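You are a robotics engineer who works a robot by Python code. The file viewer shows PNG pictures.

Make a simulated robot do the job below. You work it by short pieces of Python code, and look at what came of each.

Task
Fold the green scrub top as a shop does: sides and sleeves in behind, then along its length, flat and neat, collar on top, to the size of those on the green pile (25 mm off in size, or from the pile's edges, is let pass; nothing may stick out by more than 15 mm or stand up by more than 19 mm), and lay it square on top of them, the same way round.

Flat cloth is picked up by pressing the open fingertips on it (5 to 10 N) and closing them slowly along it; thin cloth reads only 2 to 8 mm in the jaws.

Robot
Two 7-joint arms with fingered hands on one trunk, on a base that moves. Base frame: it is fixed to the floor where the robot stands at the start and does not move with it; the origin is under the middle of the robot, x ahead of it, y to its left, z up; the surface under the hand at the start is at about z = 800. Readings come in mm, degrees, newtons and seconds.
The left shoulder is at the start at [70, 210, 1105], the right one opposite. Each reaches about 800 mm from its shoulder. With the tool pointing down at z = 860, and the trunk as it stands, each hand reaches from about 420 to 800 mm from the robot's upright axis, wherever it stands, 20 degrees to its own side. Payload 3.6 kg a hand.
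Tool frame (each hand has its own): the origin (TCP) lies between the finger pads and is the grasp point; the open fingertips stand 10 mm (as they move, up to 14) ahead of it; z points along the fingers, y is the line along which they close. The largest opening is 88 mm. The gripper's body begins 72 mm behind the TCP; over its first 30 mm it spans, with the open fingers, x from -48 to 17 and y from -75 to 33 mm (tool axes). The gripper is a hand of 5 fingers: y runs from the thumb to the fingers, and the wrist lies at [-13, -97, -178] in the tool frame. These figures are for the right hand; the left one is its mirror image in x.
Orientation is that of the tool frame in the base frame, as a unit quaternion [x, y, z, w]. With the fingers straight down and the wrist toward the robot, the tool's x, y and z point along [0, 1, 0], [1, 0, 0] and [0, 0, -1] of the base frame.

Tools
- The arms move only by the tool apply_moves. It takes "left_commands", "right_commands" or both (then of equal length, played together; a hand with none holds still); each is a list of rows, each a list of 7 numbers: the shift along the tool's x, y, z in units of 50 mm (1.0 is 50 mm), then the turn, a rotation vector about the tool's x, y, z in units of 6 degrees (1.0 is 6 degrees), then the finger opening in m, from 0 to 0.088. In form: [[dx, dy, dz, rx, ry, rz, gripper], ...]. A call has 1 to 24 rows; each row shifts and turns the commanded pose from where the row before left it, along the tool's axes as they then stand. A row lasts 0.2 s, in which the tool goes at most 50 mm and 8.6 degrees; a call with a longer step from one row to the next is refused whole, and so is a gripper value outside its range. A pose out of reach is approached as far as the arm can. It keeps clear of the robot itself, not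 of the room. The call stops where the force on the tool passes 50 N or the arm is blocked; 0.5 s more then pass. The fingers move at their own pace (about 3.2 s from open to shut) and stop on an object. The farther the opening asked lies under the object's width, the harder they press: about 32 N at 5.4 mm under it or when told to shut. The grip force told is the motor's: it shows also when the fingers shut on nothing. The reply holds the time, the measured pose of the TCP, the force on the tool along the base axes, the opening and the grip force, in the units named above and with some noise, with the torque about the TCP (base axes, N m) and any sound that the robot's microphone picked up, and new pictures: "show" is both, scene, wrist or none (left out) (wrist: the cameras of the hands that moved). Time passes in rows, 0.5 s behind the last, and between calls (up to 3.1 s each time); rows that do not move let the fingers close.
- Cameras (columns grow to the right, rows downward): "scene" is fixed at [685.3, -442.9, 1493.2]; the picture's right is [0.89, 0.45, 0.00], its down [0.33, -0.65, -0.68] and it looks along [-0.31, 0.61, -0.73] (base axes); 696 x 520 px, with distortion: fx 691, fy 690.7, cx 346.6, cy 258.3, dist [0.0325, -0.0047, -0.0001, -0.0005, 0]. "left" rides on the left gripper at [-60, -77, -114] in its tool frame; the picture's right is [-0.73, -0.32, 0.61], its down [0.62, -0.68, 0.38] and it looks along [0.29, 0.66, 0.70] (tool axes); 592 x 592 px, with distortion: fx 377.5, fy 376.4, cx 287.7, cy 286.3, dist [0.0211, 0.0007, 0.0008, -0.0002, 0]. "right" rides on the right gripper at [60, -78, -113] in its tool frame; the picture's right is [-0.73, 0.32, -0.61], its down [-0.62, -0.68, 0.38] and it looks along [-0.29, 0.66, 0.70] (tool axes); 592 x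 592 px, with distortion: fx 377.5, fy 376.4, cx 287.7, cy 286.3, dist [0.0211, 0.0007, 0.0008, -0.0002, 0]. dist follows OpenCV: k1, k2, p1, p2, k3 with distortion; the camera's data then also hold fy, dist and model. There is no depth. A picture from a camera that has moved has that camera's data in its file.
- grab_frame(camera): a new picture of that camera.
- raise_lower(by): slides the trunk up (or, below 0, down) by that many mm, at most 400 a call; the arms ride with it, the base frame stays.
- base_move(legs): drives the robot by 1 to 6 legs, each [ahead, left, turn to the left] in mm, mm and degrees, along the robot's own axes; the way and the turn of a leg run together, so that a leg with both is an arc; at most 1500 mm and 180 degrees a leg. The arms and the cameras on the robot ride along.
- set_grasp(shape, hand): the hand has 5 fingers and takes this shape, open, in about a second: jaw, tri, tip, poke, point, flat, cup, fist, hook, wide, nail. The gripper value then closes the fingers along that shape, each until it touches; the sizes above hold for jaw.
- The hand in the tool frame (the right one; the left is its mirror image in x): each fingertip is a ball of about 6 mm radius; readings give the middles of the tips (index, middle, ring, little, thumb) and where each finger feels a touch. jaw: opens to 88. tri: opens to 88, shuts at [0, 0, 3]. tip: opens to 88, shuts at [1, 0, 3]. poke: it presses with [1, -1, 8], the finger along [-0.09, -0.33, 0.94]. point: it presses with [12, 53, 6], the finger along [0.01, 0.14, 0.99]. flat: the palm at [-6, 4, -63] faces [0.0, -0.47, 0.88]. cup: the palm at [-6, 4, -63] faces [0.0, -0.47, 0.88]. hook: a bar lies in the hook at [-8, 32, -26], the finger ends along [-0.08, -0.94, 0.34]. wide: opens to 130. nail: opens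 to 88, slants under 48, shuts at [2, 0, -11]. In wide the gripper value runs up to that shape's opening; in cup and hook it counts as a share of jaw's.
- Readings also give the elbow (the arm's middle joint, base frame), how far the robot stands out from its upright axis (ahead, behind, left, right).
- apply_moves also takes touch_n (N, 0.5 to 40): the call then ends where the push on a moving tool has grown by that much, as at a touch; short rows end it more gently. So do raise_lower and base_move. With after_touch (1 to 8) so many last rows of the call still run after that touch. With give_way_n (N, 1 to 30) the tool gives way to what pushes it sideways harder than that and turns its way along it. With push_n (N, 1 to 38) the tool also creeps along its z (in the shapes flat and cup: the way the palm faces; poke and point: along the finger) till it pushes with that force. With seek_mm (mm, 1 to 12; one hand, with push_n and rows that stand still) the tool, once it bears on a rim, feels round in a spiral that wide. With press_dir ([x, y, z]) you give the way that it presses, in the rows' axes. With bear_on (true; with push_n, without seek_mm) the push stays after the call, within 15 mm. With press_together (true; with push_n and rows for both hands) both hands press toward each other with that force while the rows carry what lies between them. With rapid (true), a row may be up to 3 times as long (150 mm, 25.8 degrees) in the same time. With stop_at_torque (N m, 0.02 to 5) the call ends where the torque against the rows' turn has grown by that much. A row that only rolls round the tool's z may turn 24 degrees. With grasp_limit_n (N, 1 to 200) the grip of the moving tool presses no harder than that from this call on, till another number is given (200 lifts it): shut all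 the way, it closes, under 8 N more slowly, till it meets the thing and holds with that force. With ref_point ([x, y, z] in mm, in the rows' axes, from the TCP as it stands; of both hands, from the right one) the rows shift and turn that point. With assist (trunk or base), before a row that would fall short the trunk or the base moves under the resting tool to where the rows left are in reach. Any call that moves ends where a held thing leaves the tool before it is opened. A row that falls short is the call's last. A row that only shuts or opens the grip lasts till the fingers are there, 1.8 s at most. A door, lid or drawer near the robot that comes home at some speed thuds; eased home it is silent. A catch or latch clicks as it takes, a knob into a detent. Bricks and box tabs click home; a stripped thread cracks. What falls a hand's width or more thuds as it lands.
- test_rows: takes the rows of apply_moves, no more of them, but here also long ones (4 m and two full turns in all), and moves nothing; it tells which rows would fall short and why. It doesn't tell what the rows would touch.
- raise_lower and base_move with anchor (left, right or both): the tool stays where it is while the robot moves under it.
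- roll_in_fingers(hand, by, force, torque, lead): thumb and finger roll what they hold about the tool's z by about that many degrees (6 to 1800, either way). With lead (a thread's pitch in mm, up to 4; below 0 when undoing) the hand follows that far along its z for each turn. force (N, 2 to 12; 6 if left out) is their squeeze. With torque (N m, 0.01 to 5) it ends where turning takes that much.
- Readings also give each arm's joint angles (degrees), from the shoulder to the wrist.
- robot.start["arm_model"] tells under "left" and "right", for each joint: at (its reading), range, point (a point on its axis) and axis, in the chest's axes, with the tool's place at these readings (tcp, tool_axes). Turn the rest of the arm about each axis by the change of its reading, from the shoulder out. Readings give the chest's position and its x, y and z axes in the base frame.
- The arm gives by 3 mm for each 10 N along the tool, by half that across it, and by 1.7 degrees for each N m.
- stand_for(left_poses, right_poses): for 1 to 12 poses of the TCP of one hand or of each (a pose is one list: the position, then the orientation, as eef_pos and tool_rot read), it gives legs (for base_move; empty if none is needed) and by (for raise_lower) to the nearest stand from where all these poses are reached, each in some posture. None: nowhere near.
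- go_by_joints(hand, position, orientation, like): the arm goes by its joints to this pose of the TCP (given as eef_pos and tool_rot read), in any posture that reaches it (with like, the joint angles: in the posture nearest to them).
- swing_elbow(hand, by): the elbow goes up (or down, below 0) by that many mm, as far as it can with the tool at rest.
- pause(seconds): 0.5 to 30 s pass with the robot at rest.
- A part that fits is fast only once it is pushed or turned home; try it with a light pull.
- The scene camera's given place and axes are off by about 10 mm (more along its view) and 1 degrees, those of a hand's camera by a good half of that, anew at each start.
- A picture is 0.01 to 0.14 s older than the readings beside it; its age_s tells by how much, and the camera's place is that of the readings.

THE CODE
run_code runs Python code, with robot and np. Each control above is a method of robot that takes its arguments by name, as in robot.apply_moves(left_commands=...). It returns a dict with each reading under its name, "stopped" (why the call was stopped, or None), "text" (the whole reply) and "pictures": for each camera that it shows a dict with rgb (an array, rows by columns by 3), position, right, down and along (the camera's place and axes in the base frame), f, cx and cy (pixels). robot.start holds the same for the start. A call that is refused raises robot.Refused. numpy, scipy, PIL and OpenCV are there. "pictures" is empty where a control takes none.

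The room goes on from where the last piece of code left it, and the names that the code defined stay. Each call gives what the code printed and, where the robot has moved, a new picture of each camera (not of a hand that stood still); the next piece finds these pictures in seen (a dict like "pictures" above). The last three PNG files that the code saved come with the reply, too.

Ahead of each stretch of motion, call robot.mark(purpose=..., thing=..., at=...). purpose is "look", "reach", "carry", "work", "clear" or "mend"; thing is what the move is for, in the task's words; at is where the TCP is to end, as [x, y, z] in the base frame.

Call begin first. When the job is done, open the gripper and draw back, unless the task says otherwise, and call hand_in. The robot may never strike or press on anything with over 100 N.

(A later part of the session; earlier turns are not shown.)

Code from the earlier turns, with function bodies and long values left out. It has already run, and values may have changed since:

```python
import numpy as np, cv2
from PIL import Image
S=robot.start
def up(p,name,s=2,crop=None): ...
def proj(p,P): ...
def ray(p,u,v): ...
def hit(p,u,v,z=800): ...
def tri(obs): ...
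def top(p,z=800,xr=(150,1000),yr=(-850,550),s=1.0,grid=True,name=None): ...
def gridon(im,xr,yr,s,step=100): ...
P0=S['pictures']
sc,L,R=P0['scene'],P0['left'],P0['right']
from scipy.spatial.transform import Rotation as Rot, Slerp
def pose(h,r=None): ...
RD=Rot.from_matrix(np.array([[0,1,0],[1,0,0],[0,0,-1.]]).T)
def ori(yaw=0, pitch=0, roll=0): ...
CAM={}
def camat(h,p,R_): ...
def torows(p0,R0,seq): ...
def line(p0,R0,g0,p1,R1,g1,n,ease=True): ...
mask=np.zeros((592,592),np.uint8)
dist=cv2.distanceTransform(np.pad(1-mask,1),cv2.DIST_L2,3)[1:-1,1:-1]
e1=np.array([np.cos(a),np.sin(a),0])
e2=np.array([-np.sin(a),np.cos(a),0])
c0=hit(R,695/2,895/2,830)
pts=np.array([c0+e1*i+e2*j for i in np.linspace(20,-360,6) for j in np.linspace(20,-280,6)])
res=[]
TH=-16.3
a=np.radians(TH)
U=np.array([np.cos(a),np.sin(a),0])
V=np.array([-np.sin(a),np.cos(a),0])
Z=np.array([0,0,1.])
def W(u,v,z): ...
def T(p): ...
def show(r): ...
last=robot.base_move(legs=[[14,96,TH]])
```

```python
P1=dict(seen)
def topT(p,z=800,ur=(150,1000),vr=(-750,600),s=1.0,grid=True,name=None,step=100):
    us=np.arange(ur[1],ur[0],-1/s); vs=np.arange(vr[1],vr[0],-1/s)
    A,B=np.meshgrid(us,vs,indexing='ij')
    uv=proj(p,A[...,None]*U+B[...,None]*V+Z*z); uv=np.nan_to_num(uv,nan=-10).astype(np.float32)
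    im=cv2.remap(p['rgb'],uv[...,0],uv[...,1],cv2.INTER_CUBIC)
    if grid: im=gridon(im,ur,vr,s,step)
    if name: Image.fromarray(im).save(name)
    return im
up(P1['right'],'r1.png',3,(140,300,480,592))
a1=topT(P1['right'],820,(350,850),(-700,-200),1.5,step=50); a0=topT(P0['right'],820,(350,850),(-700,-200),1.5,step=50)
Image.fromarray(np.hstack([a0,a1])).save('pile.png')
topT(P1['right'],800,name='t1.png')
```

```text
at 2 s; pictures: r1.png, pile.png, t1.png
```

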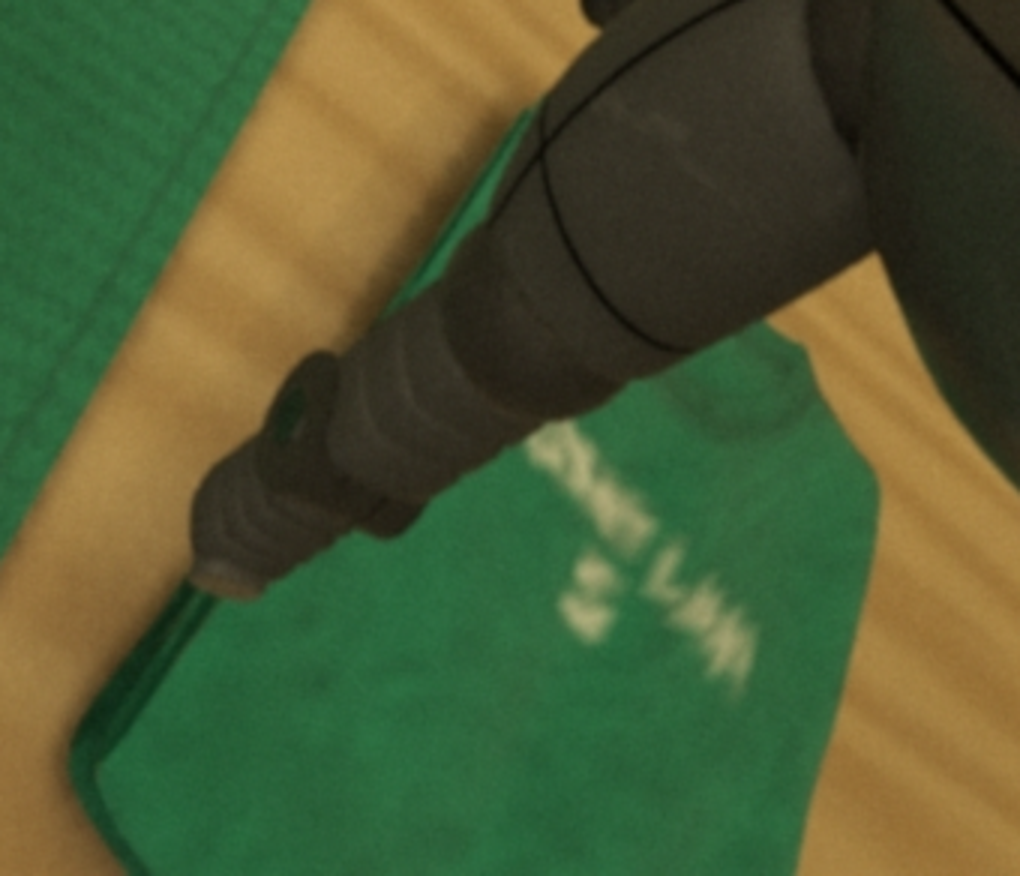

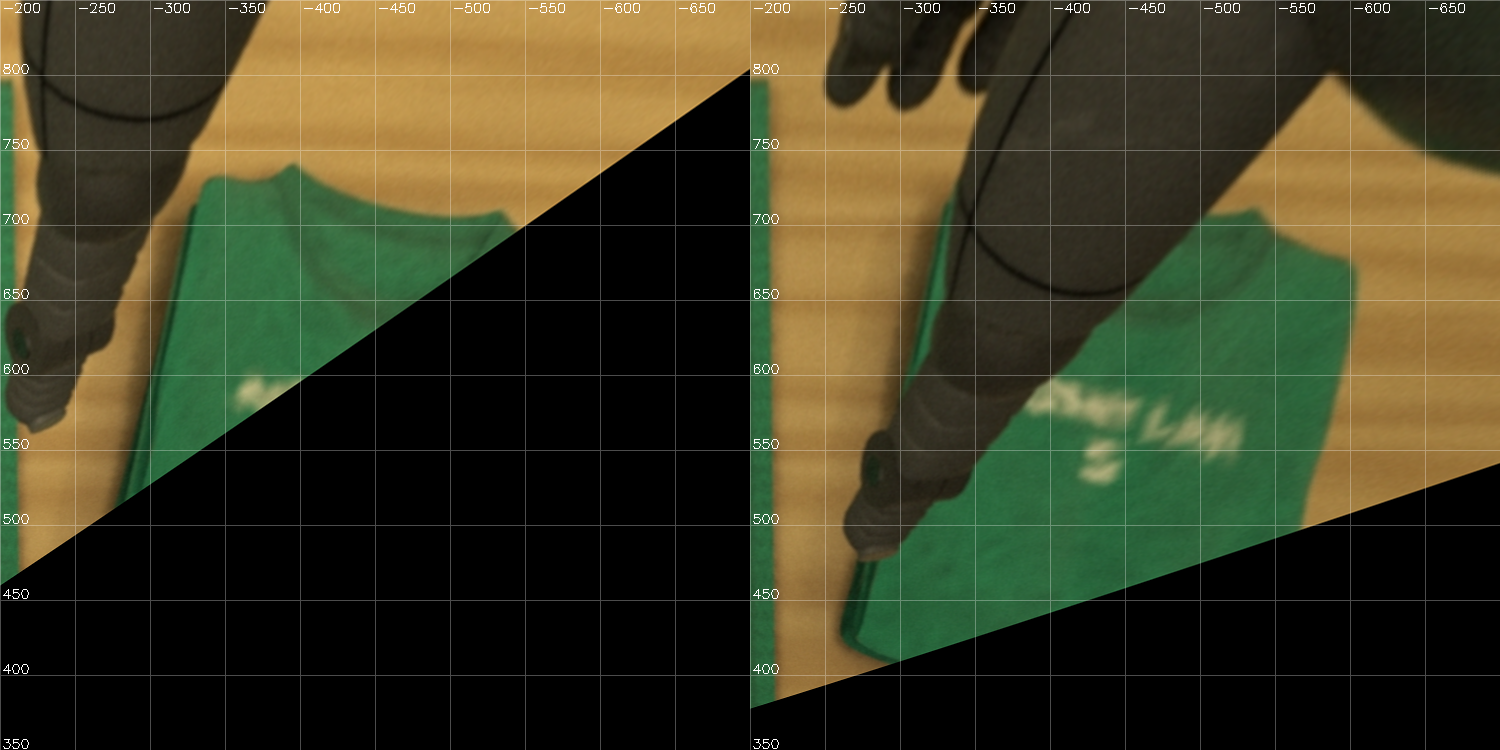

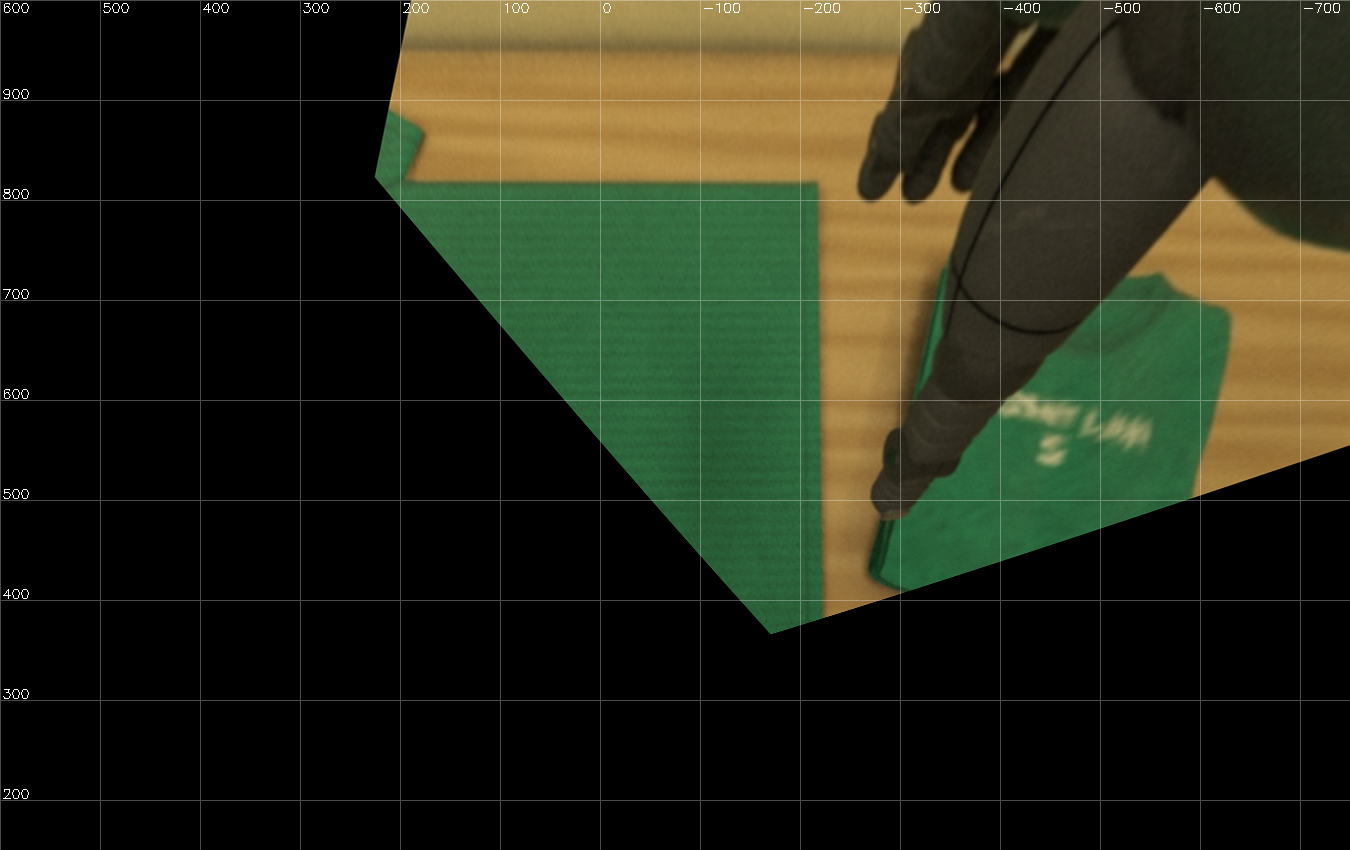

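```python
from scipy.optimize import least_squares
def rays(p,uv):
    K=np.array([[p['f'],0,p['cx']],[0,p['fy'],p['cy']],[0,0,1]])
    ab=cv2.undistortPoints(np.asarray(uv,float).reshape(-1,1,2),K,np.array(p['dist']))[:,0]
    return np.c_[ab,np.ones(len(ab))]
def edgepts(p):
    im=cv2.GaussianBlur(p['rgb'].astype(np.float32),(0,0),0.8)
    d=im[...,0]-im[...,1]
    green=(d<-28)&(im[...,1]>55); wood=(d>22)&(im[...,0]>110)
    k=np.ones((7,7),np.uint8)
    near=cv2.dilate(green.astype(np.uint8),k)&cv2.dilate(wood.astype(np.uint8),k)
    t=d+10; pts=[]
    for ax in (0,1):
        a=t[:-1,:] if ax==0 else t[:,:-1]; b=t[1:,:] if ax==0 else t[:,1:]
        m=(a*b<0)&(near[:a.shape[0],:a.shape[1]]>0)
        r,c=np.nonzero(m); f=a[m]/(a[m]-b[m])
        pts.append(np.c_[c+(f if ax==1 else 0),r+(f if ax==0 else 0)])
    return np.vstack(pts)
COR={k:np.zeros(6) for k in('scene','left','right')}
def fix(p,k,c=None):
    c=COR[k] if c is None else c
    M=np.array([p['right'],p['down'],p['along']]).T
    q=dict(p); q['position']=p['position']+M@c[:3]
    M2=M@Rot.from_rotvec(np.radians(c[3:])).as_matrix(); q['right'],q['down'],q['along']=M2.T
    return q
def back(p,ab,z):
    d=ab@np.array([p['right'],p['down'],p['along']]); return p['position']+d*((z-p['position'][2])/d[:,2])[:,None]
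def outline(m):
    uc,phi,v0,hw,va,a1,b1,a2,b2,a3,b3,a4,b4,a5,b5,cc=m
    half=[(0,v0),(hw,v0),(hw,va),(a1,b1),(a2,b2),(a3,b3),(a4,b4),(a5,b5)]+[(a5*t,cc+(b5-cc)*t*t) for t in(.8,.6,.4,.2,0)]
    h=np.array(half); P=np.vstack([h,(h*[-1,1])[::-1]])
    c,s=np.cos(np.radians(phi)),np.sin(np.radians(phi)); P=P-[0,100]
    return np.c_[uc+c*P[:,0]-s*P[:,1],100+s*P[:,0]+c*P[:,1]]
def segd(X,P):
    A=P[:-1];B=P[1:];D=B-A;L2=(D**2).sum(1)+1e-9
    t=np.clip(((X[:,None]-A)*D).sum(2)/L2,0,1); E=X[:,None]-(A+t[...,None]*D)
    d=np.linalg.norm(E,axis=2); i=d.argmin(1); j=np.arange(len(X))
    return d[j,i]*np.sign(D[i,0]*E[j,i,1]-D[i,1]*E[j,i,0])
OBS=[]
def addobs(k,p,step=4):
    ab=rays(p,edgepts(p)); X=T(back(p,ab,800)); ab=ab[(X[:,1]>-255)&(X[:,1]<500)&(X[:,0]<980)&(X[:,0]>150)][::step]; OBS.append((k,p,ab))
for k in P0: addobs(k,P0[k])
for k in P1: addobs(k,P1[k])
m0=np.array([562,0,-225,246,180,298,160,375,285,205,395,88,440,75,455,435.])
def fit(z0=800,zs=10):
    def f(x):
        m=x[:16];z=x[16];cs=dict(zip(('scene','left','right'),x[17:].reshape(3,6)));P=outline(m);r=[]
        for k,p,ab in OBS:
            r.append(segd(T(back(fix(p,k,cs[k]),ab,z))[:,:2],P)/4)
        r+= [cs['scene']/[7,7,10,.7,.7,.7],cs['left']/[3,3,3,.4,.4,.4],cs['right']/[3,3,3,.4,.4,.4],[(z-z0)/zs]]
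        return np.concatenate(r)
    s=least_squares(f,np.r_[m0,z0,np.zeros(18)],loss='soft_l1')
    print(s.x[:17].round(1),s.x[17:].reshape(3,6).round(2),np.sqrt(np.mean(s.fun**2))*4,sep='\n'); return s.x
x=fit()
def test(seqs):
    kw={}
    for h,sq in seqs.items(): kw[h+'_commands']=torows(*pose(h),sq)
    print(robot.test_rows(**kw)['text'])
o=ori(TH)
test({'left':[(W(705,385,900),o,.05),(W(705,385,808),o,.05),(W(460,385,1070),o,0)],'right':[(W(705,-195,900),o,.05),(W(705,-195,808),o,.05),(W(460,-195,1070),o,0)]})
```

```text
[ 5.600e+02  8.000e-01 -2.204e+02  2.435e+02  1.893e+02  2.936e+02
  1.697e+02  3.778e+02  3.045e+02  2.112e+02  4.097e+02  9.080e+01
  4.544e+02  7.830e+01  4.682e+02  4.474e+02  8.033e+02]
[[ 0.28 -2.61 -6.13  0.55  0.2  -0.59]
 [ 0.43 -3.08  2.81 -0.15  0.13 -0.29]
 [-3.63  1.55 -6.08 -0.19  0.23 -0.64]]
0.5889208537480622
right hand would fall short: row 1, 2, 3 (row 1: joint 1, 2 at its end (1 is at the shoulder); short by 19.0 mm and 0.0 degrees; another posture of the arm reaches the last pose; with assist the robot looks for a place from which the rows are in reach)
left fingertips at the last pose, as now bent (base frame): [[594.0, 222.0, 1069.0], [599.0, 235.0, 1068.0], [603.0, 248.0, 1071.0], [604.0, 261.0, 1087.0], [500.0, 254.0, 1070.0]]
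right fingertips at the last pose, as now bent (base frame): [[434.0, -325.0, 1069.0], [431.0, -339.0, 1068.0], [427.0, -352.0, 1071.0], [421.0, -364.0, 1087.0], [337.0, -302.0, 1070.0]]
at 2 s; pictures: scene
```

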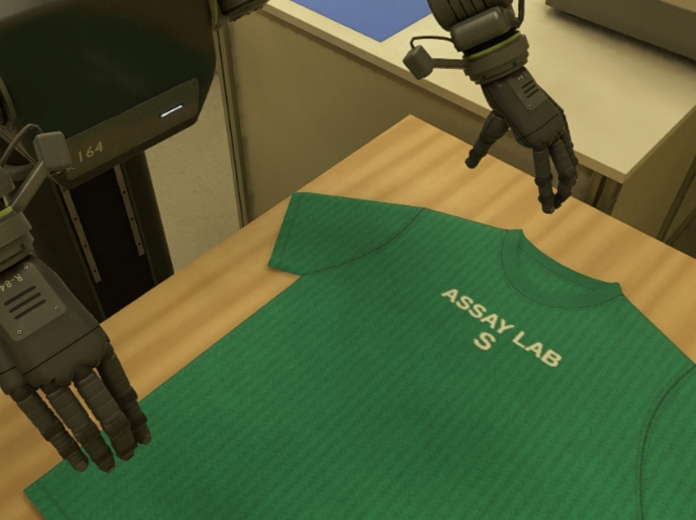

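```python
COR.update(dict(zip(('scene','left','right'),x[17:].reshape(3,6)))); M=x[:16]
AM=S['arm_model']
def fk(h,q,pts=False):
    m=AM[h]; Rm=np.eye(3); t=np.zeros(3); P=[]
    for i in range(7):
        a=np.array(m['axis'][i]); a=a/np.linalg.norm(a); p=np.array(m['point'][i])
        P.append(Rm@p+t)
        Ri=Rot.from_rotvec(a*np.radians(q[i]-m['at'][i])).as_matrix()
        t=t+Rm@(p-Ri@p); Rm=Rm@Ri
    pos=Rm@np.array(m['tcp'])+t; A=Rm@np.array(m['tool_axes']).T
    return (pos,A,np.array(P)) if pts else (pos,A)
def chest(r=None):
    r=r or last; return np.array(r['chest position']),np.array(r['chest axes'])
for h in('left','right'):
    c,A=chest(); p,B=fk(h,last[h+'_joint angles']); print(c+A@p,last[h+'_eef_pos'])
def ik(h,p,R_,q0,ch=None,wq=0.02,qref=None):
    c,A=ch or chest(); pt=A.T@(np.array(p)-c); Rt=A.T@R_.as_matrix(); rg=np.array(AM[h]['range'])
    qref=np.array(q0 if qref is None else qref,float)
    def f(q):
        a,B=fk(h,q); return np.r_[a-pt,np.degrees(Rot.from_matrix(Rt.T@B).as_rotvec())*3,(q-qref)*wq]
    s=least_squares(f,np.clip(q0,rg[:,0]+1.1,rg[:,1]-1.1),bounds=(rg[:,0]+1,rg[:,1]-1))
    return s.x,np.linalg.norm(s.fun[:6])
np.set_printoptions(suppress=True,linewidth=160,precision=1)
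for h,v,sg in(('right',-195,1),('left',400,-1)):
  for q0 in([60,20,20*sg,60,0,0,0],[70,35,60*sg,60,90*sg,50,0],[70,35,60*sg,60,-80*sg,-50,-60*sg],[70,35,60*sg,60,90*sg,-50,50*sg],last[h+'_joint angles']):
    q=np.array(q0,float); print(h,q0)
    for u,z in((705,900),(705,812),(580,940),(460,1070),(417,812),(670,1070)):
        q,e=ik(h,W(u,v,z),ori(TH),q); print('   ',u,z,q,round(e,1),fk(h,q,True)[2][3])
```

```text
[ 482.30571049  428.64754896 1038.615421  ] [594.3, 130.9, 1034.6]
[ 556.05311071  -25.697565   1085.15717603] [411.8, -291.3, 1081.7]
right [60, 20, 20, 60, 0, 0, 0]
    705 900 [  0.3  60.2  29.7  89.5  46.4 -80.   14.8] 0.0 [  93.8 -483.6 -139.3]
    705 812 [ -3.   53.1  26.6  85.4  41.8 -69.2  12.9] 0.0 [  84.8 -463.3 -174.5]
    580 940 [-51.8  59.   70.7 119.7  61.  -80.   30.7] 0.0 [ -32.  -487.3  -90.6]
    460 1070 [-65.   40.7 107.9 138.5  85.  -80.   26.6] 47.0 [-130.6 -431.1  -82.7]
    417 812 [-61.5  19.1  59.  142.3  45.3 -64.6  20.5] 0.0 [-172.6 -334.3 -147.8]
    670 1070 [-65.   81.1  92.7  95.   72.1 -80.   24.8] 15.3 [  50.  -517.7   -6.3]
right [70, 35, 60, 60, 90, 50, 0]
    705 900 [106.5  13.6 109.5  89.5 112.4  56.8  96.5] 0.0 [ 349.8 -308.7   74.6]
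    705 812 [ 96.4  16.8 117.7  85.3 123.4  52.9  90.2] 0.0 [ 353.3 -323.4   19.5]
    580 940 [114.3   4.9 101.8 119.7 114.1  69.2  78.3] 0.0 [ 345.9 -264.7  120.5]
    460 1070 [130.5  -4.9  76.4 133.7  86.4  80.   76. ] 0.0 [ 296.8 -212.2  206.1]
    417 812 [112.5  28.8 121.5 142.3 135.8  80.   28.3] 0.0 [ 310.5 -379.4   85.2]
    670 1070 [116.2   6.2  87.   92.6  98.6  75.1 108.3] 0.0 [ 337.3 -272.1  135.5]
right [70, 35, 60, 60, -80, -50, -60]
    705 900 [ 83.8   9.7  89.8  89.5 -49.7 -77.1 -70.2] 0.0 [ 363.2 -290.6  -31. ]
    705 812 [ 75.5  10.2  97.9  85.3 -41.  -69.9 -73. ] 0.0 [ 354.  -292.7  -77.1]
    580 940 [102.9   3.2  95.3 119.6 -61.  -80.  -96. ] 0.0 [ 364.9 -256.    66.4]
    460 1070 [ 130.5   -4.9   76.4  133.7  -93.6  -80.  -104. ] 0.0 [ 296.8 -212.   206.1]
    417 812 [ 112.5   28.7  121.5  142.3  -44.2  -80.  -151.6] 0.0 [ 310.6 -379.2   85.2]
    670 1070 [116.2   6.2  87.   92.6 -81.4 -75.2 -71.6] 0.0 [ 337.3 -272.   135.5]
right [70, 35, 60, 60, 90, -50, 50]
    705 900 [  0.3  60.2  29.7  89.5  46.4 -80.   14.8] 0.0 [  93.8 -483.6 -139.2]
    705 812 [ -3.   53.1  26.6  85.4  41.8 -69.2  12.9] 0.0 [  84.7 -463.4 -174.4]
    580 940 [-51.8  59.   70.7 119.7  61.  -80.   30.7] 0.0 [ -32.  -487.3  -90.6]
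    460 1070 [-65.   40.7 107.9 138.5  85.  -80.   26.6] 47.0 [-130.6 -431.1  -82.7]
    417 812 [-61.5  19.1  59.  142.3  45.3 -64.6  20.5] 0.0 [-172.6 -334.3 -147.8]
    670 1070 [-65.   81.1  92.7  95.   72.1 -80.   24.8] 15.3 [  50.  -517.7   -6.3]
right [-12.4, 129.1, 25.8, 119.9, 99.0, -52.5, 51.8]
    705 900 [ -5.4 114.2 -29.1  89.5  92.7 -25.8  38.8] 0.0 [ 103.1 -495.6  110.6]
    705 812 [ -9.5  97.9 -22.3  85.4  71.3 -28.4  46.9] 0.0 [  99.1 -515.5   27. ]
    580 940 [ 17.9 134.5 -55.4 119.7  77.9 -18.4  59.1] 0.0 [  21.8 -445.6  193.8]
    460 1070 [ 66.4 146.  -52.2 133.8 101.8 -60.7  32.1] 0.0 [-147.1 -400.7  112.8]
    417 812 [  91.1  146.  -120.4  142.3   37.4  -44.5   47.9] 0.0 [-172.5 -402.5  -19.5]
    670 1070 [ 70.4  98.4 -47.7  92.7  77.1 -80.   26.7] 0.1 [  51.7 -516.7   26.7]
left [60, 20, -20, 60, 0, 0, 0]
    705 900 [ 79.6 -21.8 -25.4  11.1  24.7 -43.3  -6.6] 50.3 [347.8  84.7 -23.8]
    705 812 [ 71.2 -21.  -30.4  11.1  25.6 -34.5  -6.5] 60.3 [341.8  86.6 -66. ]
    580 940 [ 66.8  -4.5 -38.4  60.2  33.2 -80.    6.9] 0.0 [356.3 168.1 -98.3]
    460 1070 [ 95.7  25.6 -72.   93.5  75.2 -80.   35.5] 0.0 [353.7 317.9  38.6]
    417 812 [ 68.   34.8 -84.6 106.6  45.3 -60.4  45.9] 0.0 [317.6 361.6 -97.4]
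    670 1070 [ 99.9 -18.1 -62.8  11.2  69.3 -59.   -3.1] 33.4 [344.4  90.3  62.5]
left [70, 35, -60, 60, -90, 50, 0]
    705 900 [  89.2  -21.1 -146.     9.7  -29.2   33.8  171. ] 50.5 [347.5  84.8 -27. ]
    705 812 [  80.6  -20.7 -146.     9.8  -33.1   25.1  171. ] 60.4 [341.2  87.  -68.9]
    580 940 [  93.6  -20.7 -140.9    3.   -30.    63.8  167.3] 35.5 [348.8  84.9  -4.1]
    460 1070 [ 144.4    9.5 -146.    89.2  -18.3   30.6  171. ] 25.5 [264.3 245.  234.9]
    417 812 [ 111.    18.3 -146.    95.2  -38.8    4.9  171. ] 50.3 [352.6 291.3  84.7]
    670 1070 [ 106.7  -20.1 -146.     9.5  -21.6   52.5  171. ] 33.6 [344.9  89.8  58.8]
left [70, 35, -60, 60, 80, -50, 60]
    705 900 [ 83.6 -18.8 -76.7  11.2  73.6 -39.5  -1.6] 50.3 [347.8  84.8 -23.8]
    705 812 [ 75.3 -18.4 -79.7  11.1  71.1 -30.8  -0.4] 60.3 [341.8  86.6 -66. ]
    580 940 [ 87.2   7.2 -82.6  60.2  70.6 -60.4  23.1] 0.0 [375.3 220.3 -10.1]
    460 1070 [ 98.8  26.4 -76.2  93.5  77.8 -77.1  36.2] 0.0 [350.3 321.3  51.7]
    417 812 [ 71.1  34.9 -88.5 106.6  46.1 -58.4  48.1] 0.0 [321.6 362.2 -85.1]
    670 1070 [100.2 -18.  -66.9  11.2  73.5 -58.6  -2.9] 33.4 [344.4  90.3  62.5]
left [70, 35, -60, 60, -90, -50, -50]
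    705 900 [  86.6  -16.5 -100.8   17.4  -90.1   36.7 -171. ] 51.6 [352.8  96.1 -21.5]
    705 812 [  78.4  -17.2 -106.1   14.9  -89.9   28.  -171. ] 60.8 [344.8  92.8 -64.5]
    580 940 [ 100.3    6.1 -107.6   60.2  -87.8   46.8 -154.4] 0.0 [371.9 215.3  47.4]
    460 1070 [ 119.3   26.4 -103.8   93.5  -85.2   57.8 -142.5] 0.0 [321.1 321.4 135.6]
    417 812 [  88.8   32.5 -110.3  106.6 -131.    46.9 -118.7] 0.0 [340.6 352.2 -14.8]
    670 1070 [ 102.5  -12.5  -89.9   23.   -90.1   55.5 -171. ] 36.8 [353.5 115.6  64.6]
left [124.9, 51.9, -112.6, 112.7, 78.9, -68.3, 63.2]
    705 900 [ 85.5 -18.7 -94.7  11.2  91.7 -37.7  -1.2] 50.3 [347.8  84.8 -23.7]
    705 812 [ 76.8 -18.3 -95.   11.1  86.4 -29.3   0.2] 60.3 [341.8  86.7 -66. ]
    580 940 [ 92.3 -20.2 -86.7   3.   95.  -64.9 -11.8] 35.5 [345.1  77.4  13.6]
    460 1070 [103.4  27.1 -82.4  93.5  81.5 -72.8  37. ] 0.0 [344.8 324.7  70.9]
    417 812 [ 75.6  34.8 -93.9 106.6  47.1 -55.7  51.3] 0.0 [327.  361.9 -67.7]
    670 1070 [100.5 -17.9 -69.8  11.2  76.5 -58.3  -2.8] 33.4 [344.4  90.3  62.5]
at 2 s; pictures: none, as the robot has not moved
```

```python
def chest(r=None):
    r=r or last; return np.array(r['chest position']),np.array(r['chest axes']).T
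for h in('left','right'):
    c,A=chest(); p,B=fk(h,last[h+'_joint angles']); print(c+A@p,last[h+'_eef_pos'])
for h,v,sg in(('right',-195,1),('left',400,-1)):
  for q0 in([70,35,60*sg,60,90*sg,50,0],[70,35,80*sg,60,-80*sg,-50,-60*sg],[110,45,110*sg,90,-80*sg,-60,-60*sg],last[h+'_joint angles']):
    q=np.array(q0,float); print(h,q0)
    for u,z in((705,900),(705,812),(580,940),(460,1070),(417,812),(670,1070)):
        q,e=ik(h,W(u,v,z),ori(TH),q); print('   ',u,z,q,round(e,1),fk(h,q,True)[2][3])
```

```text
[ 591.9  132.1 1035.9] [594.3, 130.9, 1034.6]
[ 409.5 -290.5 1082.9] [411.8, -291.3, 1081.7]
right [70, 35, 60, 60, 90, 50, 0]
    705 900 [ 92.1 -18.8 100.2  60.1 111.6  56.5 129.1] 0.0 [ 367. -138.    7.]
    705 812 [ 83.7 -16.2 102.9  54.6 116.7  48.3 126.3] 0.0 [ 367.5 -151.8  -38.5]
    580 940 [127.  -22.  138.  101.5 102.5  43.3  95.1] 0.0 [ 313.1 -113.2  159. ]
    460 1070 [161.8 -22.  143.5 122.4  76.4  42.9 101.3] 0.0 [ 180.1 -111.2  269.5]
    417 812 [115.3 -22.  143.9 133.3 144.   61.4  48.3] 0.0 [ 340.2 -111.   104. ]
    670 1070 [115.2 -20.9 107.4  66.9  92.1  66.  131.9] 0.0 [ 339.  -126.6  119.5]
right [70, 35, 80, 60, -80, -50, -60]
    705 900 [ 87.9 -19.3  91.5  60.1 -62.3 -60.3 -48.8] 0.0 [ 366.4 -136.2  -11. ]
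    705 812 [ 79.8 -16.8  94.2  54.6 -57.5 -51.7 -51.2] 0.0 [ 364.5 -149.4  -54.5]
    580 940 [127.  -22.  138.  101.5 -77.5 -43.3 -84.9] 0.0 [ 313.1 -113.1  159.1]
    460 1070 [ 161.8  -22.   143.5  122.4 -103.6  -42.9  -78.7] 0.0 [ 180.  -111.2  269.6]
    417 812 [ 115.3  -22.   143.9  133.3  -36.   -61.3 -131.7] 0.0 [ 340.1 -111.   104.1]
    670 1070 [115.2 -20.9 107.4  66.9 -87.9 -66.  -48.1] 0.0 [ 339.  -126.5  119.5]
right [110, 45, 110, 90, -80, -60, -60]
    705 900 [101.4 -15.6 119.9  60.1 -83.2 -46.8 -54. ] 0.0 [ 366.4 -151.7   46.6]
    705 812 [ 92.2 -12.7 122.9  54.6 -77.7 -39.5 -58.2] 0.0 [ 372.4 -166.3   -3.2]
    580 940 [127.  -22.  138.  101.5 -77.5 -43.2 -84.9] 0.0 [ 313.1 -113.1  159.1]
    460 1070 [ 161.8  -22.   143.5  122.4 -103.6  -42.9  -78.7] 0.0 [ 180.  -111.2  269.6]
    417 812 [ 115.3  -22.   143.9  133.3  -36.   -61.3 -131.7] 0.0 [ 340.1 -111.   104.1]
    670 1070 [115.2 -20.9 107.4  66.9 -87.9 -66.  -48.1] 0.0 [ 339.  -126.5  119.5]
right [-12.4, 129.1, 25.8, 119.9, 99.0, -52.5, 51.8]
    705 900 [-65.  146.   35.1  70.6 102.1 -25.4  36.1] 20.6 [ 316.2 -367.8   90.7]
    705 812 [-65.  146.   24.   80.   69.2 -12.3  73.3] 61.2 [ 314.9 -371.9   87. ]
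    580 940 [-42.  138.9  21.3 101.5  86.2 -28.3  57.2] 0.0 [ 246.4 -403.8  159.6]
    460 1070 [ -4.5 127.2  14.8 122.5  99.2 -49.1  47.6] 0.0 [ 109.9 -450.1  188.9]
    417 812 [-51.9 107.8  20.3 133.3  29.9 -47.   86.5] 0.0 [ 165.4 -499.2   42.8]
    670 1070 [-60.8 139.4  65.   66.9  96.7 -60.   25.9] 0.0 [ 291.6 -389.6  112.1]
left [70, 35, -60, 60, -90, 50, 0]
    705 900 [  85.6   39.8  -86.8   59.2 -107.4   54.  -155.8] 0.0 [321.  384.7 -17.1]
    705 812 [  77.2   36.9  -88.3   53.6 -109.4   44.3 -155.7] 0.0 [323.9 371.6 -56.6]
    580 940 [  87.5   63.   -84.4  100.8 -114.5   64.8 -137.6] 0.0 [232.6 470.6  -3.8]
    460 1070 [ 125.5   76.2 -100.6  121.7  -96.7   80.  -134. ] 0.0 [152.4 501.6  54.6]
    417 812 [  95.8   83.5 -122.   132.5 -144.9   52.  -109.6] 0.0 [128.  512.5  -9. ]
    670 1070 [ 108.1   43.4  -94.1   66.   -96.    68.9 -155.8] 0.0 [298.7 400.3  74.2]
left [70, 35, -80, 60, 80, -50, 60]
    705 900 [ 84.7  39.8 -85.   59.2  71.5 -54.7  23.9] 0.0 [320.9 384.5 -20.2]
    705 812 [ 76.4  36.9 -86.5  53.7  69.5 -44.9  24. ] 0.0 [323.3 371.4 -59.4]
    580 940 [ 86.   62.9 -82.5 100.8  65.  -65.4  42.2] 0.0 [232.8 470.4  -7.1]
    460 1070 [ 125.5   76.2 -100.5  121.7   83.3  -80.    46. ] 0.0 [152.5 501.6  54.6]
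    417 812 [  95.8   83.5 -121.9  132.5   35.1  -52.    70.4] 0.0 [128.  512.4  -9. ]
    670 1070 [108.1  43.4 -94.1  66.   84.  -68.9  24.2] 0.0 [298.7 400.2  74.2]
left [110, 45, -110, 90, 80, -60, 60]
    705 900 [  95.8   38.8 -107.9   59.3   85.6  -45.8   26.3] 0.0 [323.4 381.2  18. ]
    705 812 [  86.5   35.8 -109.2   53.7   83.8  -36.6   27. ] 0.0 [331.3 367.5 -25.2]
    580 940 [ 104.2   62.3 -106.   100.8   70.1  -57.3   46. ] 0.0 [231.7 469.   33.8]
    460 1070 [ 125.5   76.2 -100.6  121.7   83.3  -80.    46.1] 0.0 [152.5 501.6  54.6]
    417 812 [  95.8   83.5 -122.   132.5   35.1  -52.    70.4] 0.0 [128.  512.4  -9. ]
    670 1070 [108.1  43.4 -94.1  66.   84.  -68.9  24.2] 0.0 [298.7 400.2  74.3]
left [124.9, 51.9, -112.6, 112.7, 78.9, -68.3, 63.2]
    705 900 [  96.8   38.5 -110.    59.3   87.   -44.9   26.3] 0.0 [323.7 380.3  21.5]
    705 812 [  87.3   35.5 -111.3   53.7   85.2  -35.8   27.2] 0.0 [332.1 366.6 -22.1]
    580 940 [ 105.9   62.  -108.2  100.8   70.6  -56.5   46.3] 0.0 [231.7 468.4  37.9]
    460 1070 [ 125.5   76.2 -100.6  121.7   83.3  -80.    46.1] 0.0 [152.5 501.6  54.6]
    417 812 [  95.8   83.5 -122.   132.5   35.1  -52.    70.4] 0.0 [128.  512.4  -9. ]
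    670 1070 [108.1  43.4 -94.1  66.   84.  -68.9  24.2] 0.0 [298.7 400.2  74.3]
at 2 s; pictures: none, as the robot has not moved
```

```python
q1,e=ik('right',W(700,-192,930),ori(TH),[97,38,-110,59,87,-45,26]); print(q1,e)
q0=np.array(last['right_joint angles']); c,A=chest()
for t in np.linspace(0,1,11):
    p,B,P=fk('right',q0+(q1-q0)*t,True); print(round(t,1),T(c+A@p),T(c+A@P[3]),(A@B)[:,2].round(2)*100)
# pile size at several heights
R0f,R1f=fix(P0['right'],'right'),fix(P1['right'],'right')
print(tri([(R0f,866/2,1143/2),(R1f,140+805/3,300+347/3)]))
for z in (810,820,830,840):
    ct=[T(hit(R0f,752/2,943/2,z)),T(hit(R0f,866/2,1143/2,z))]
    cl=T(hit(R0f,697/2,894/2,z)); cr=T(hit(R1f,140+878/3,300+485/3,z)); nl=T(hit(R1f,140+95/3,300+770/3,z)); re=T(hit(R1f,140+797/3,300+870/3,z))
    print(z,'collar',np.linalg.norm(ct[0]-ct[1]).round(1),ct,cl,cr,nl,re)
```

```text
[ 100.5   38.9 -110.1   62.9   86.3  -48.2   29.2] 0.00218620665563719
0.0 [ 474.6 -163.8 1082.9] [ 139.6 -343.1 1298.1] [   0.    0. -100.]
0.1 [ 485.3 -252.  1094.1] [ 101.9 -375.4 1263.7] [ 11.   9. -99.]
0.2 [ 486.7 -322.4 1077.6] [  79.6 -399.6 1218.2] [ 21.  18. -96.]
0.3 [ 491.1 -365.3 1038.3] [  75.8 -414.6 1168.3] [ 27.  28. -92.]
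0.4 [ 505.9 -376.3  987.4] [  90.6 -420.2 1121. ] [ 30.  37. -88.]
0.5 [ 531.7 -358.1  937.7] [ 121.6 -416.2 1083.3] [ 28.  45. -85.]
0.6 [ 564.2 -319.1  899.1] [ 164.1 -403.2 1060.4] [ 22.  50. -84.]
0.7 [ 598.5 -271.7  876.6] [ 211.9 -382.2 1055.3] [ 14.  49. -86.]
0.8 [ 632.1 -228.7  872.2] [ 258.3 -354.5 1068.7] [  6.  40. -91.]
0.9 [ 665.5 -200.5  888.2] [ 297.2 -321.5 1098.8] [  1.  24. -97.]
1.0 [ 700. -192.  930.] [ 323.7 -284.6 1142. ] [   0.   -0. -100.]
(array([ 539.5, -751.3,  798.7]), [0.9317499163312303, 0.9317499163314011])
810 collar 151.3 [array([ 748.1, -408.3,  810. ]), array([ 721.1, -557.2,  810. ])] [ 736.2 -351.7  810. ] [ 677.9 -624.2  810. ] [ 418.4 -277.6  810. ] [ 498.1 -589.4  810. ]
820 collar 147.4 [array([ 740. , -399.9,  820. ]), array([ 713.7, -544.9,  820. ])] [ 728.3 -344.7  820. ] [ 670.5 -610.7  820. ] [ 417.7 -273.1  820. ] [ 495.4 -576.9  820. ]
830 collar 143.4 [array([ 731.8, -391.4,  830. ]), array([ 706.2, -532.6,  830. ])] [ 720.5 -337.7  830. ] [ 663.2 -597.2  830. ] [ 417.1 -268.6  830. ] [ 492.6 -564.3  830. ]
840 collar 139.5 [array([ 723.6, -383. ,  840. ]), array([ 698.8, -520.3,  840. ])] [ 712.6 -330.7  840. ] [ 655.8 -583.8  840. ] [ 416.4 -264.   840. ] [ 489.9 -551.7  840. ]
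at 2 s; pictures: none, as the robot has not moved
```

```python
def SH(a,b,z):
    c,s=np.cos(np.radians(M[1])),np.sin(np.radians(M[1])); return W(M[0]+c*a-s*(b-100),100+s*a+c*(b-100),z)
G={'left':0.088,'right':0.088}
def run(seqs,**kw):
    global last
    n=max(len(s) for s in seqs.values()); cur={h:pose(h) for h in seqs}
    for i in range(0,n,24):
        k={}
        for h,sq in seqs.items():
            part=sq[i:i+24]; k[h+'_commands']=torows(*cur[h],part); cur[h]=part[-1][:2]; G[h]=part[-1][2]
        last=robot.apply_moves(**k,**kw)
        if last['stopped']: print('STOPPED',last['stopped']); break
    return last
def brief(r=None):
    r=r or last
    for h in('left','right'):
        print(h,T(r[h+'_eef_pos']),'F',r[h+'_contact_force'],'w',r[h+'_width'],'gf',r[h+'_gripper_force'],'q',r[h+'_joint angles'])
    print('t',r['time'],'chest',r['chest position'],'stopped',r['stopped'])
    for l in r['text'].split('\n'):
        if not any(l.startswith(k) for k in('time','left_eef','right_eef','left_tool','right_tool','left_cont','right_cont','left_torq','right_torq','left_width','right_width','left_gripper','right_gripper','left_shape','right_shape','left_joint','right_joint','left_elbow','right_elbow','trunk','robot x','stands','chest')): print('  ',l)
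def goto(tg,n,**kw):
    return run({h:line(*pose(h),G[h],p,Q,g,n) for h,(p,Q,g) in tg.items()},**kw)
o=ori(TH+0.8)
robot.mark(purpose='reach',thing='far side of the green scrub top',at=SH(142,-193,812).tolist())
pr=W(620,-192,1010)
q1,e=ik('right',pr,o,[105,45,-110,80,87,-55,35])
last=robot.go_by_joints(hand='right',position=pr.tolist(),orientation=o.as_quat().tolist(),like=q1.tolist()); brief()
goto({'left':(SH(142,406,870),o,0.052),'right':(SH(142,-193,870),o,0.052)},9); brief()
```

```text
left [ 533.4  291.7 1035. ] F [0.1, -0.2, 0.2] w 87.6 gf 0.0 q [125.1, 51.9, -112.8, 112.9, 78.9, -68.2, 63.3]
right [ 619.8 -192.2 1009.9] F [0.2, -0.5, -0.3] w 87.6 gf 0.1 q [110.3, 54.0, -103.9, 89.0, 80.1, -62.3, 38.0]
t 6.2 chest [30.2, 91.5, 1105.3] stopped None
   left_fingertips: [[-4.6, 49.2, 1.9], [9.4, 50.1, 2.5], [23.3, 49.9, -0.2], [36.1, 47.6, -16.6], [-0.6, -50.0, 1.3]]
   right_fingertips: [[4.9, 49.7, 1.1], [-9.6, 49.6, 3.2], [-23.3, 49.8, -0.1], [-35.6, 47.3, -16.5], [0.7, -49.3, 0.8]]
left [697.7 408.1 870.5] F [0.0, -0.1, -0.5] w 52.4 gf 0.0 q [95.9, 40.6, -113.3, 62.6, 84.8, -41.1, 30.4]
right [ 706.8 -191.2  870. ] F [-0.3, -0.2, 0.3] w 52.0 gf 0.1 q [91.2, 38.2, -104.4, 60.3, 80.2, -44.5, 29.0]
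t 9.1 chest [31.2, 91.6, 1105.3] stopped None
   left_fingertips: [[-5.0, 32.2, 2.9], [8.8, 32.2, 2.8], [22.8, 32.8, 0.4], [35.9, 34.1, -9.6], [-0.4, -32.9, 3.8]]
   right_fingertips: [[4.8, 32.2, 3.9], [-9.4, 31.5, 1.9], [-23.4, 33.2, -0.6], [-36.2, 34.2, -9.8], [0.3, -33.1, 3.2]]
   left joints allow a turn about the tool's z of: [40.0, -80.0]
   right joints allow a turn about the tool's z of: [70.0, -40.0]
at 9 s; pictures: scene, right, left
```

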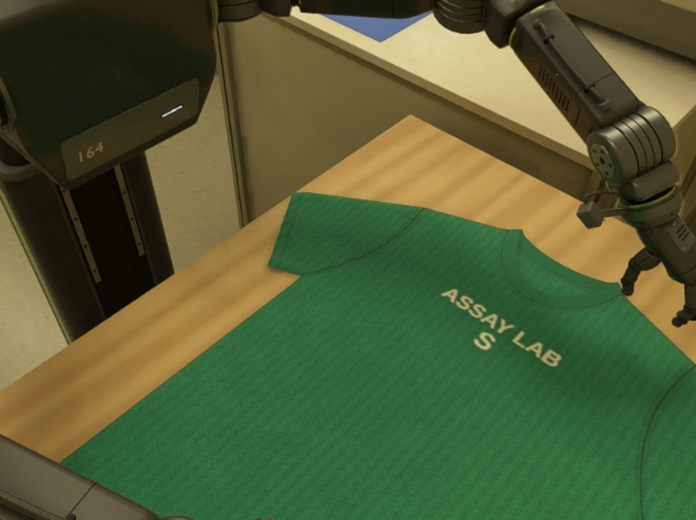

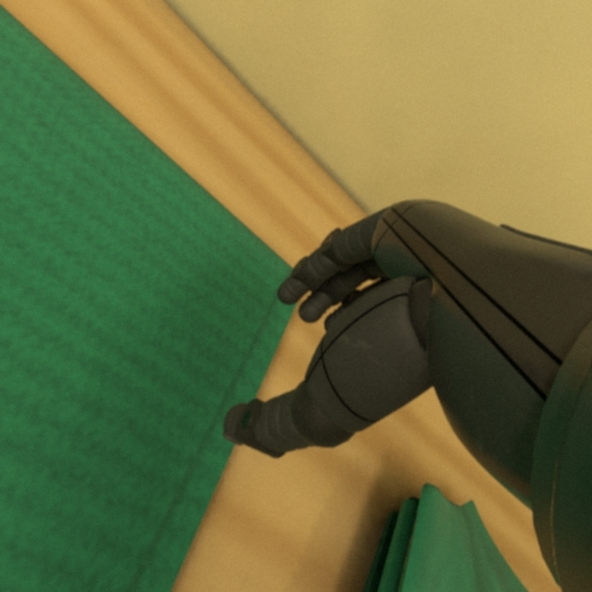

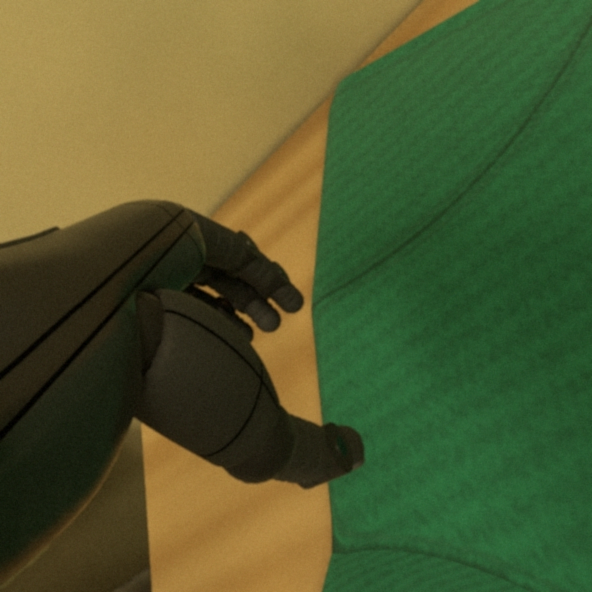

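```python
P2=dict(seen)
for k in P2: addobs(k,P2[k])
x=fit()
COR.update(dict(zip(('scene','left','right'),x[17:].reshape(3,6)))); M=x[:16]
R0f,R1f,R2f=[fix(P['right'],'right') for P in(P0,P1,P2)]
X,e=tri([(R0f,752/2,943/2),(R2f,471,501)]); print(T(X),e)
X,e=tri([(R0f,697/2,894/2),(R2f,428,484)]); print(T(X),e)
up(P2['right'],'r2.png',5,(340,460,540,592))
up(P0['right'],'r0.png',5,(260,420,460,592))
```

```text
[ 560.     1.  -220.2  242.9  189.8  293.3  170.1  378.8  305.2  212.   409.8   92.1  454.3   78.8  468.9  447.8  806.4]
[[ 2.7 -2.5 -9.1  0.7  0.  -0.7]
 [ 0.4 -0.6  1.3  0.1 -0.2 -0.5]
 [-3.   4.8 -7.2  0.3  0.3 -0.7]]
0.6124370052059068
[ 743.4 -401.   819.4] [0.07569043462644579, 0.07569043462664246]
[ 723.9 -338.9  829.5] [0.33598384130071973, 0.33598384130053666]
at 9 s; pictures: r2.png, r0.png
```

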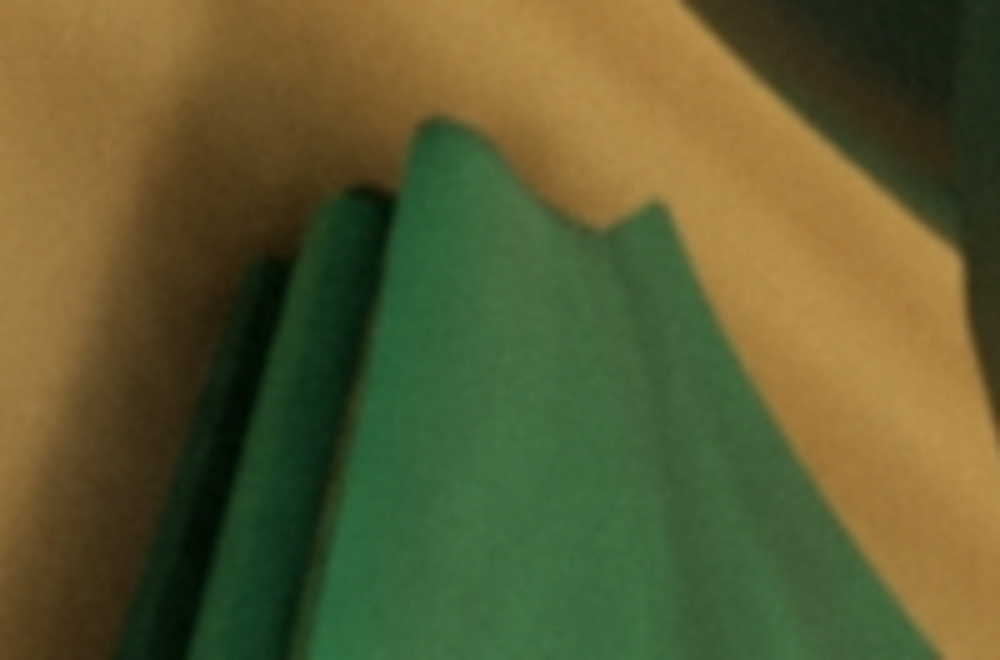

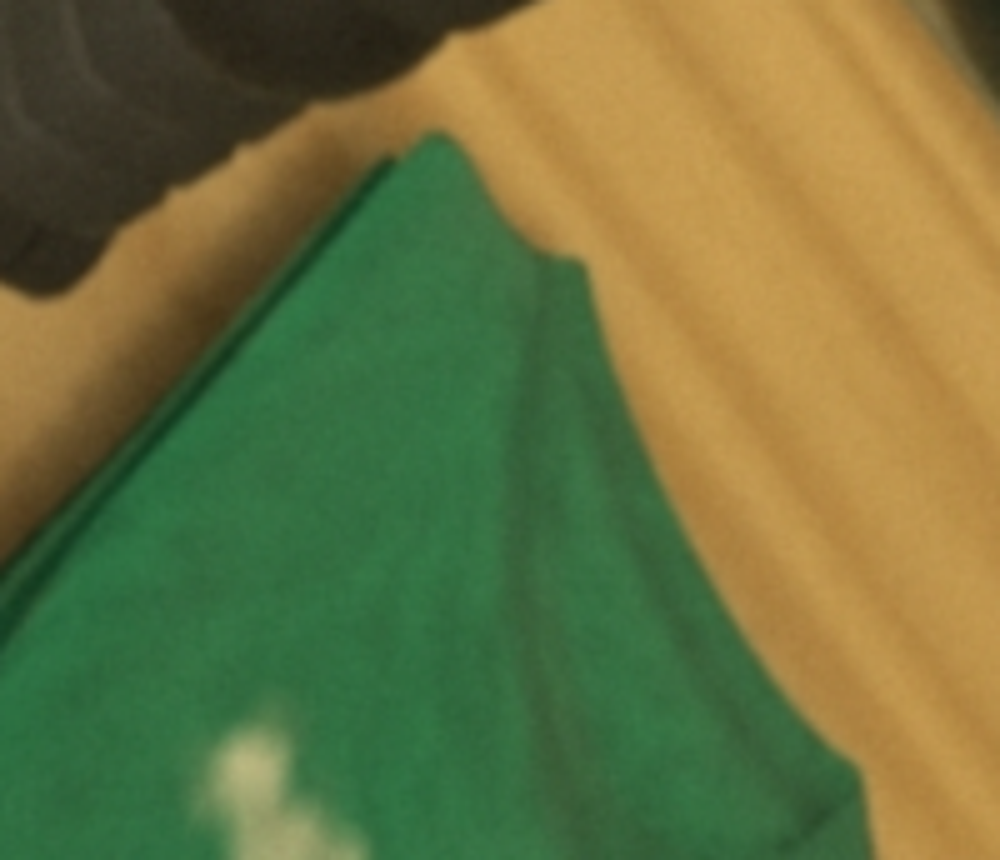

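```python
o=ori(TH+1.0)
robot.mark(purpose='reach',thing='far side of the green scrub top',at=SH(139,-193,812).tolist())
goto({'left':(SH(139,406,824),o,0.052),'right':(SH(139,-193,824),o,0.052)},4)
st=[[0,0,0,0,0,0,0.052]]*7
last=robot.apply_moves(left_commands=st,right_commands=st,push_n=7); brief()
```

```text
left [693.2 408.3 811.2] F [0.9, -0.3, 8.1] w 52.4 gf 0.1 q [90.0, 38.7, -115.7, 59.8, 82.8, -34.0, 33.0]
right [ 704.  -190.7  812.2] F [1.3, 0.7, 6.1] w 52.0 gf 0.0 q [84.6, 36.4, -104.4, 56.7, 77.4, -38.6, 30.1]
t 11.9 chest [29.5, 92.1, 1105.5] stopped None
   left_mean force: [0.2, 0.14, 1.34]
   left_fingertips: [[-5.0, 32.2, 2.9], [8.8, 32.2, 2.8], [22.8, 32.8, 0.4], [35.9, 34.1, -9.6], [-0.4, -32.9, 3.8]]
   right_mean force: [0.37, 0.1, 1.79]
   right_fingertips: [[4.8, 32.2, 3.9], [-9.2, 31.0, 3.4], [-23.4, 33.2, -0.6], [-36.2, 34.2, -9.8], [-0.4, -31.7, 3.0]]
   left joints allow a turn about the tool's z of: [10.0, -70.0]
   right joints allow a turn about the tool's z of: [70.0, -40.0]
at 12 s; pictures: scene, right, left
```

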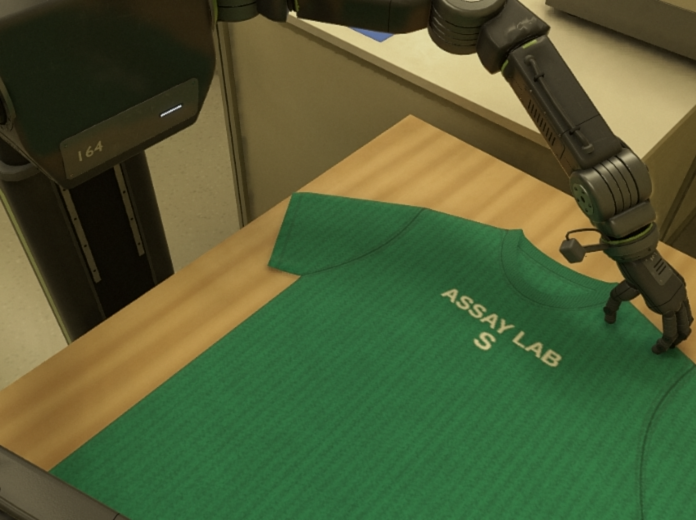

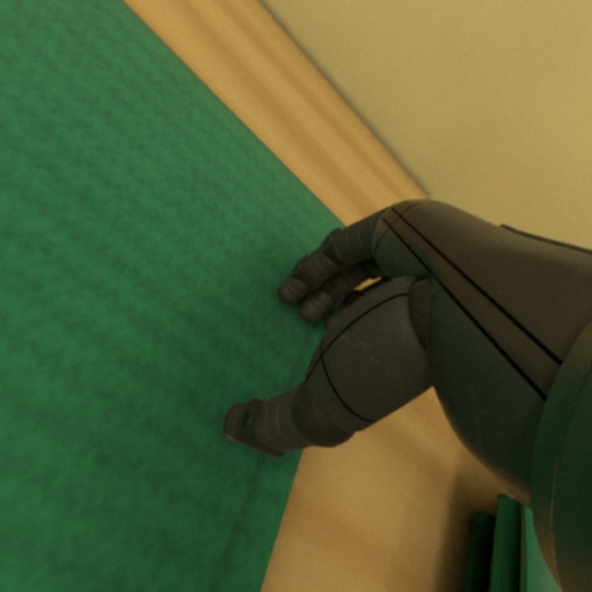

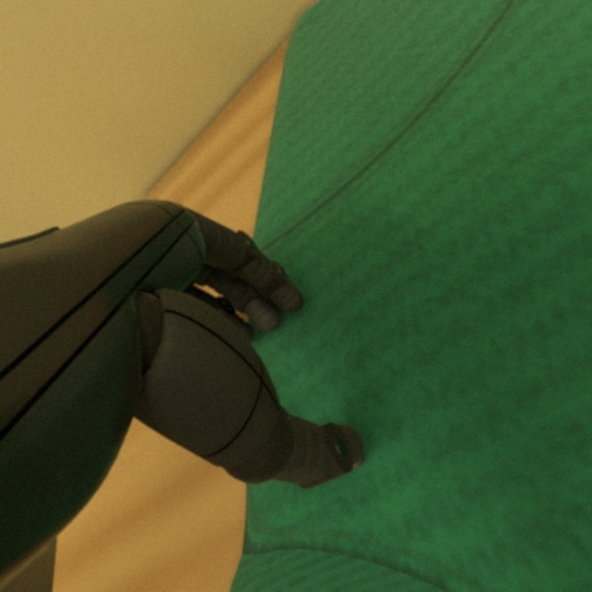

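```python
robot.mark(purpose='work',thing='far side of the green scrub top',at=SH(113,-193,812).tolist())
rows=[[0,-2/50,0,0,0,0,max(0,0.052-0.004*(i+1))] for i in range(13)]+[[0,0,0,0,0,0,0]]*3
last=robot.apply_moves(left_commands=rows,right_commands=rows,push_n=7); G.update(left=0,right=0); brief()
```

```text
left [667.8 406.6 811.5] F [0.2, -2.1, 8.9] w 5.6 gf 31.8 q [92.1, 43.8, -117.4, 70.1, 74.4, -33.9, 42.4]
right [ 677.8 -191.1  812.2] F [0.7, 0.7, 7.5] w 9.2 gf 32.1 q [85.8, 42.0, -105.6, 67.7, 70.5, -39.3, 38.7]
t 15.7 chest [28.5, 91.9, 1105.3] stopped None
   left_mean force: [1.22, -1.18, 8.05]
   left_fingertips: [[-4.6, 12.6, 4.6], [8.8, 10.1, 3.1], [23.8, 6.7, 0.9], [36.4, 7.9, -9.7], [-2.3, -0.7, -0.8]]
   right_mean force: [1.17, -0.73, 7.75]
   right_fingertips: [[5.3, 14.5, 2.6], [-8.0, 13.0, 2.9], [-23.4, 6.8, 0.2], [-36.1, 8.3, -10.0], [2.8, 0.9, -1.9]]
   left joints allow a turn about the tool's z of: [10.0, -90.0]
   right joints allow a turn about the tool's z of: [80.0, -50.0]
at 16 s; pictures: scene, right, left
```

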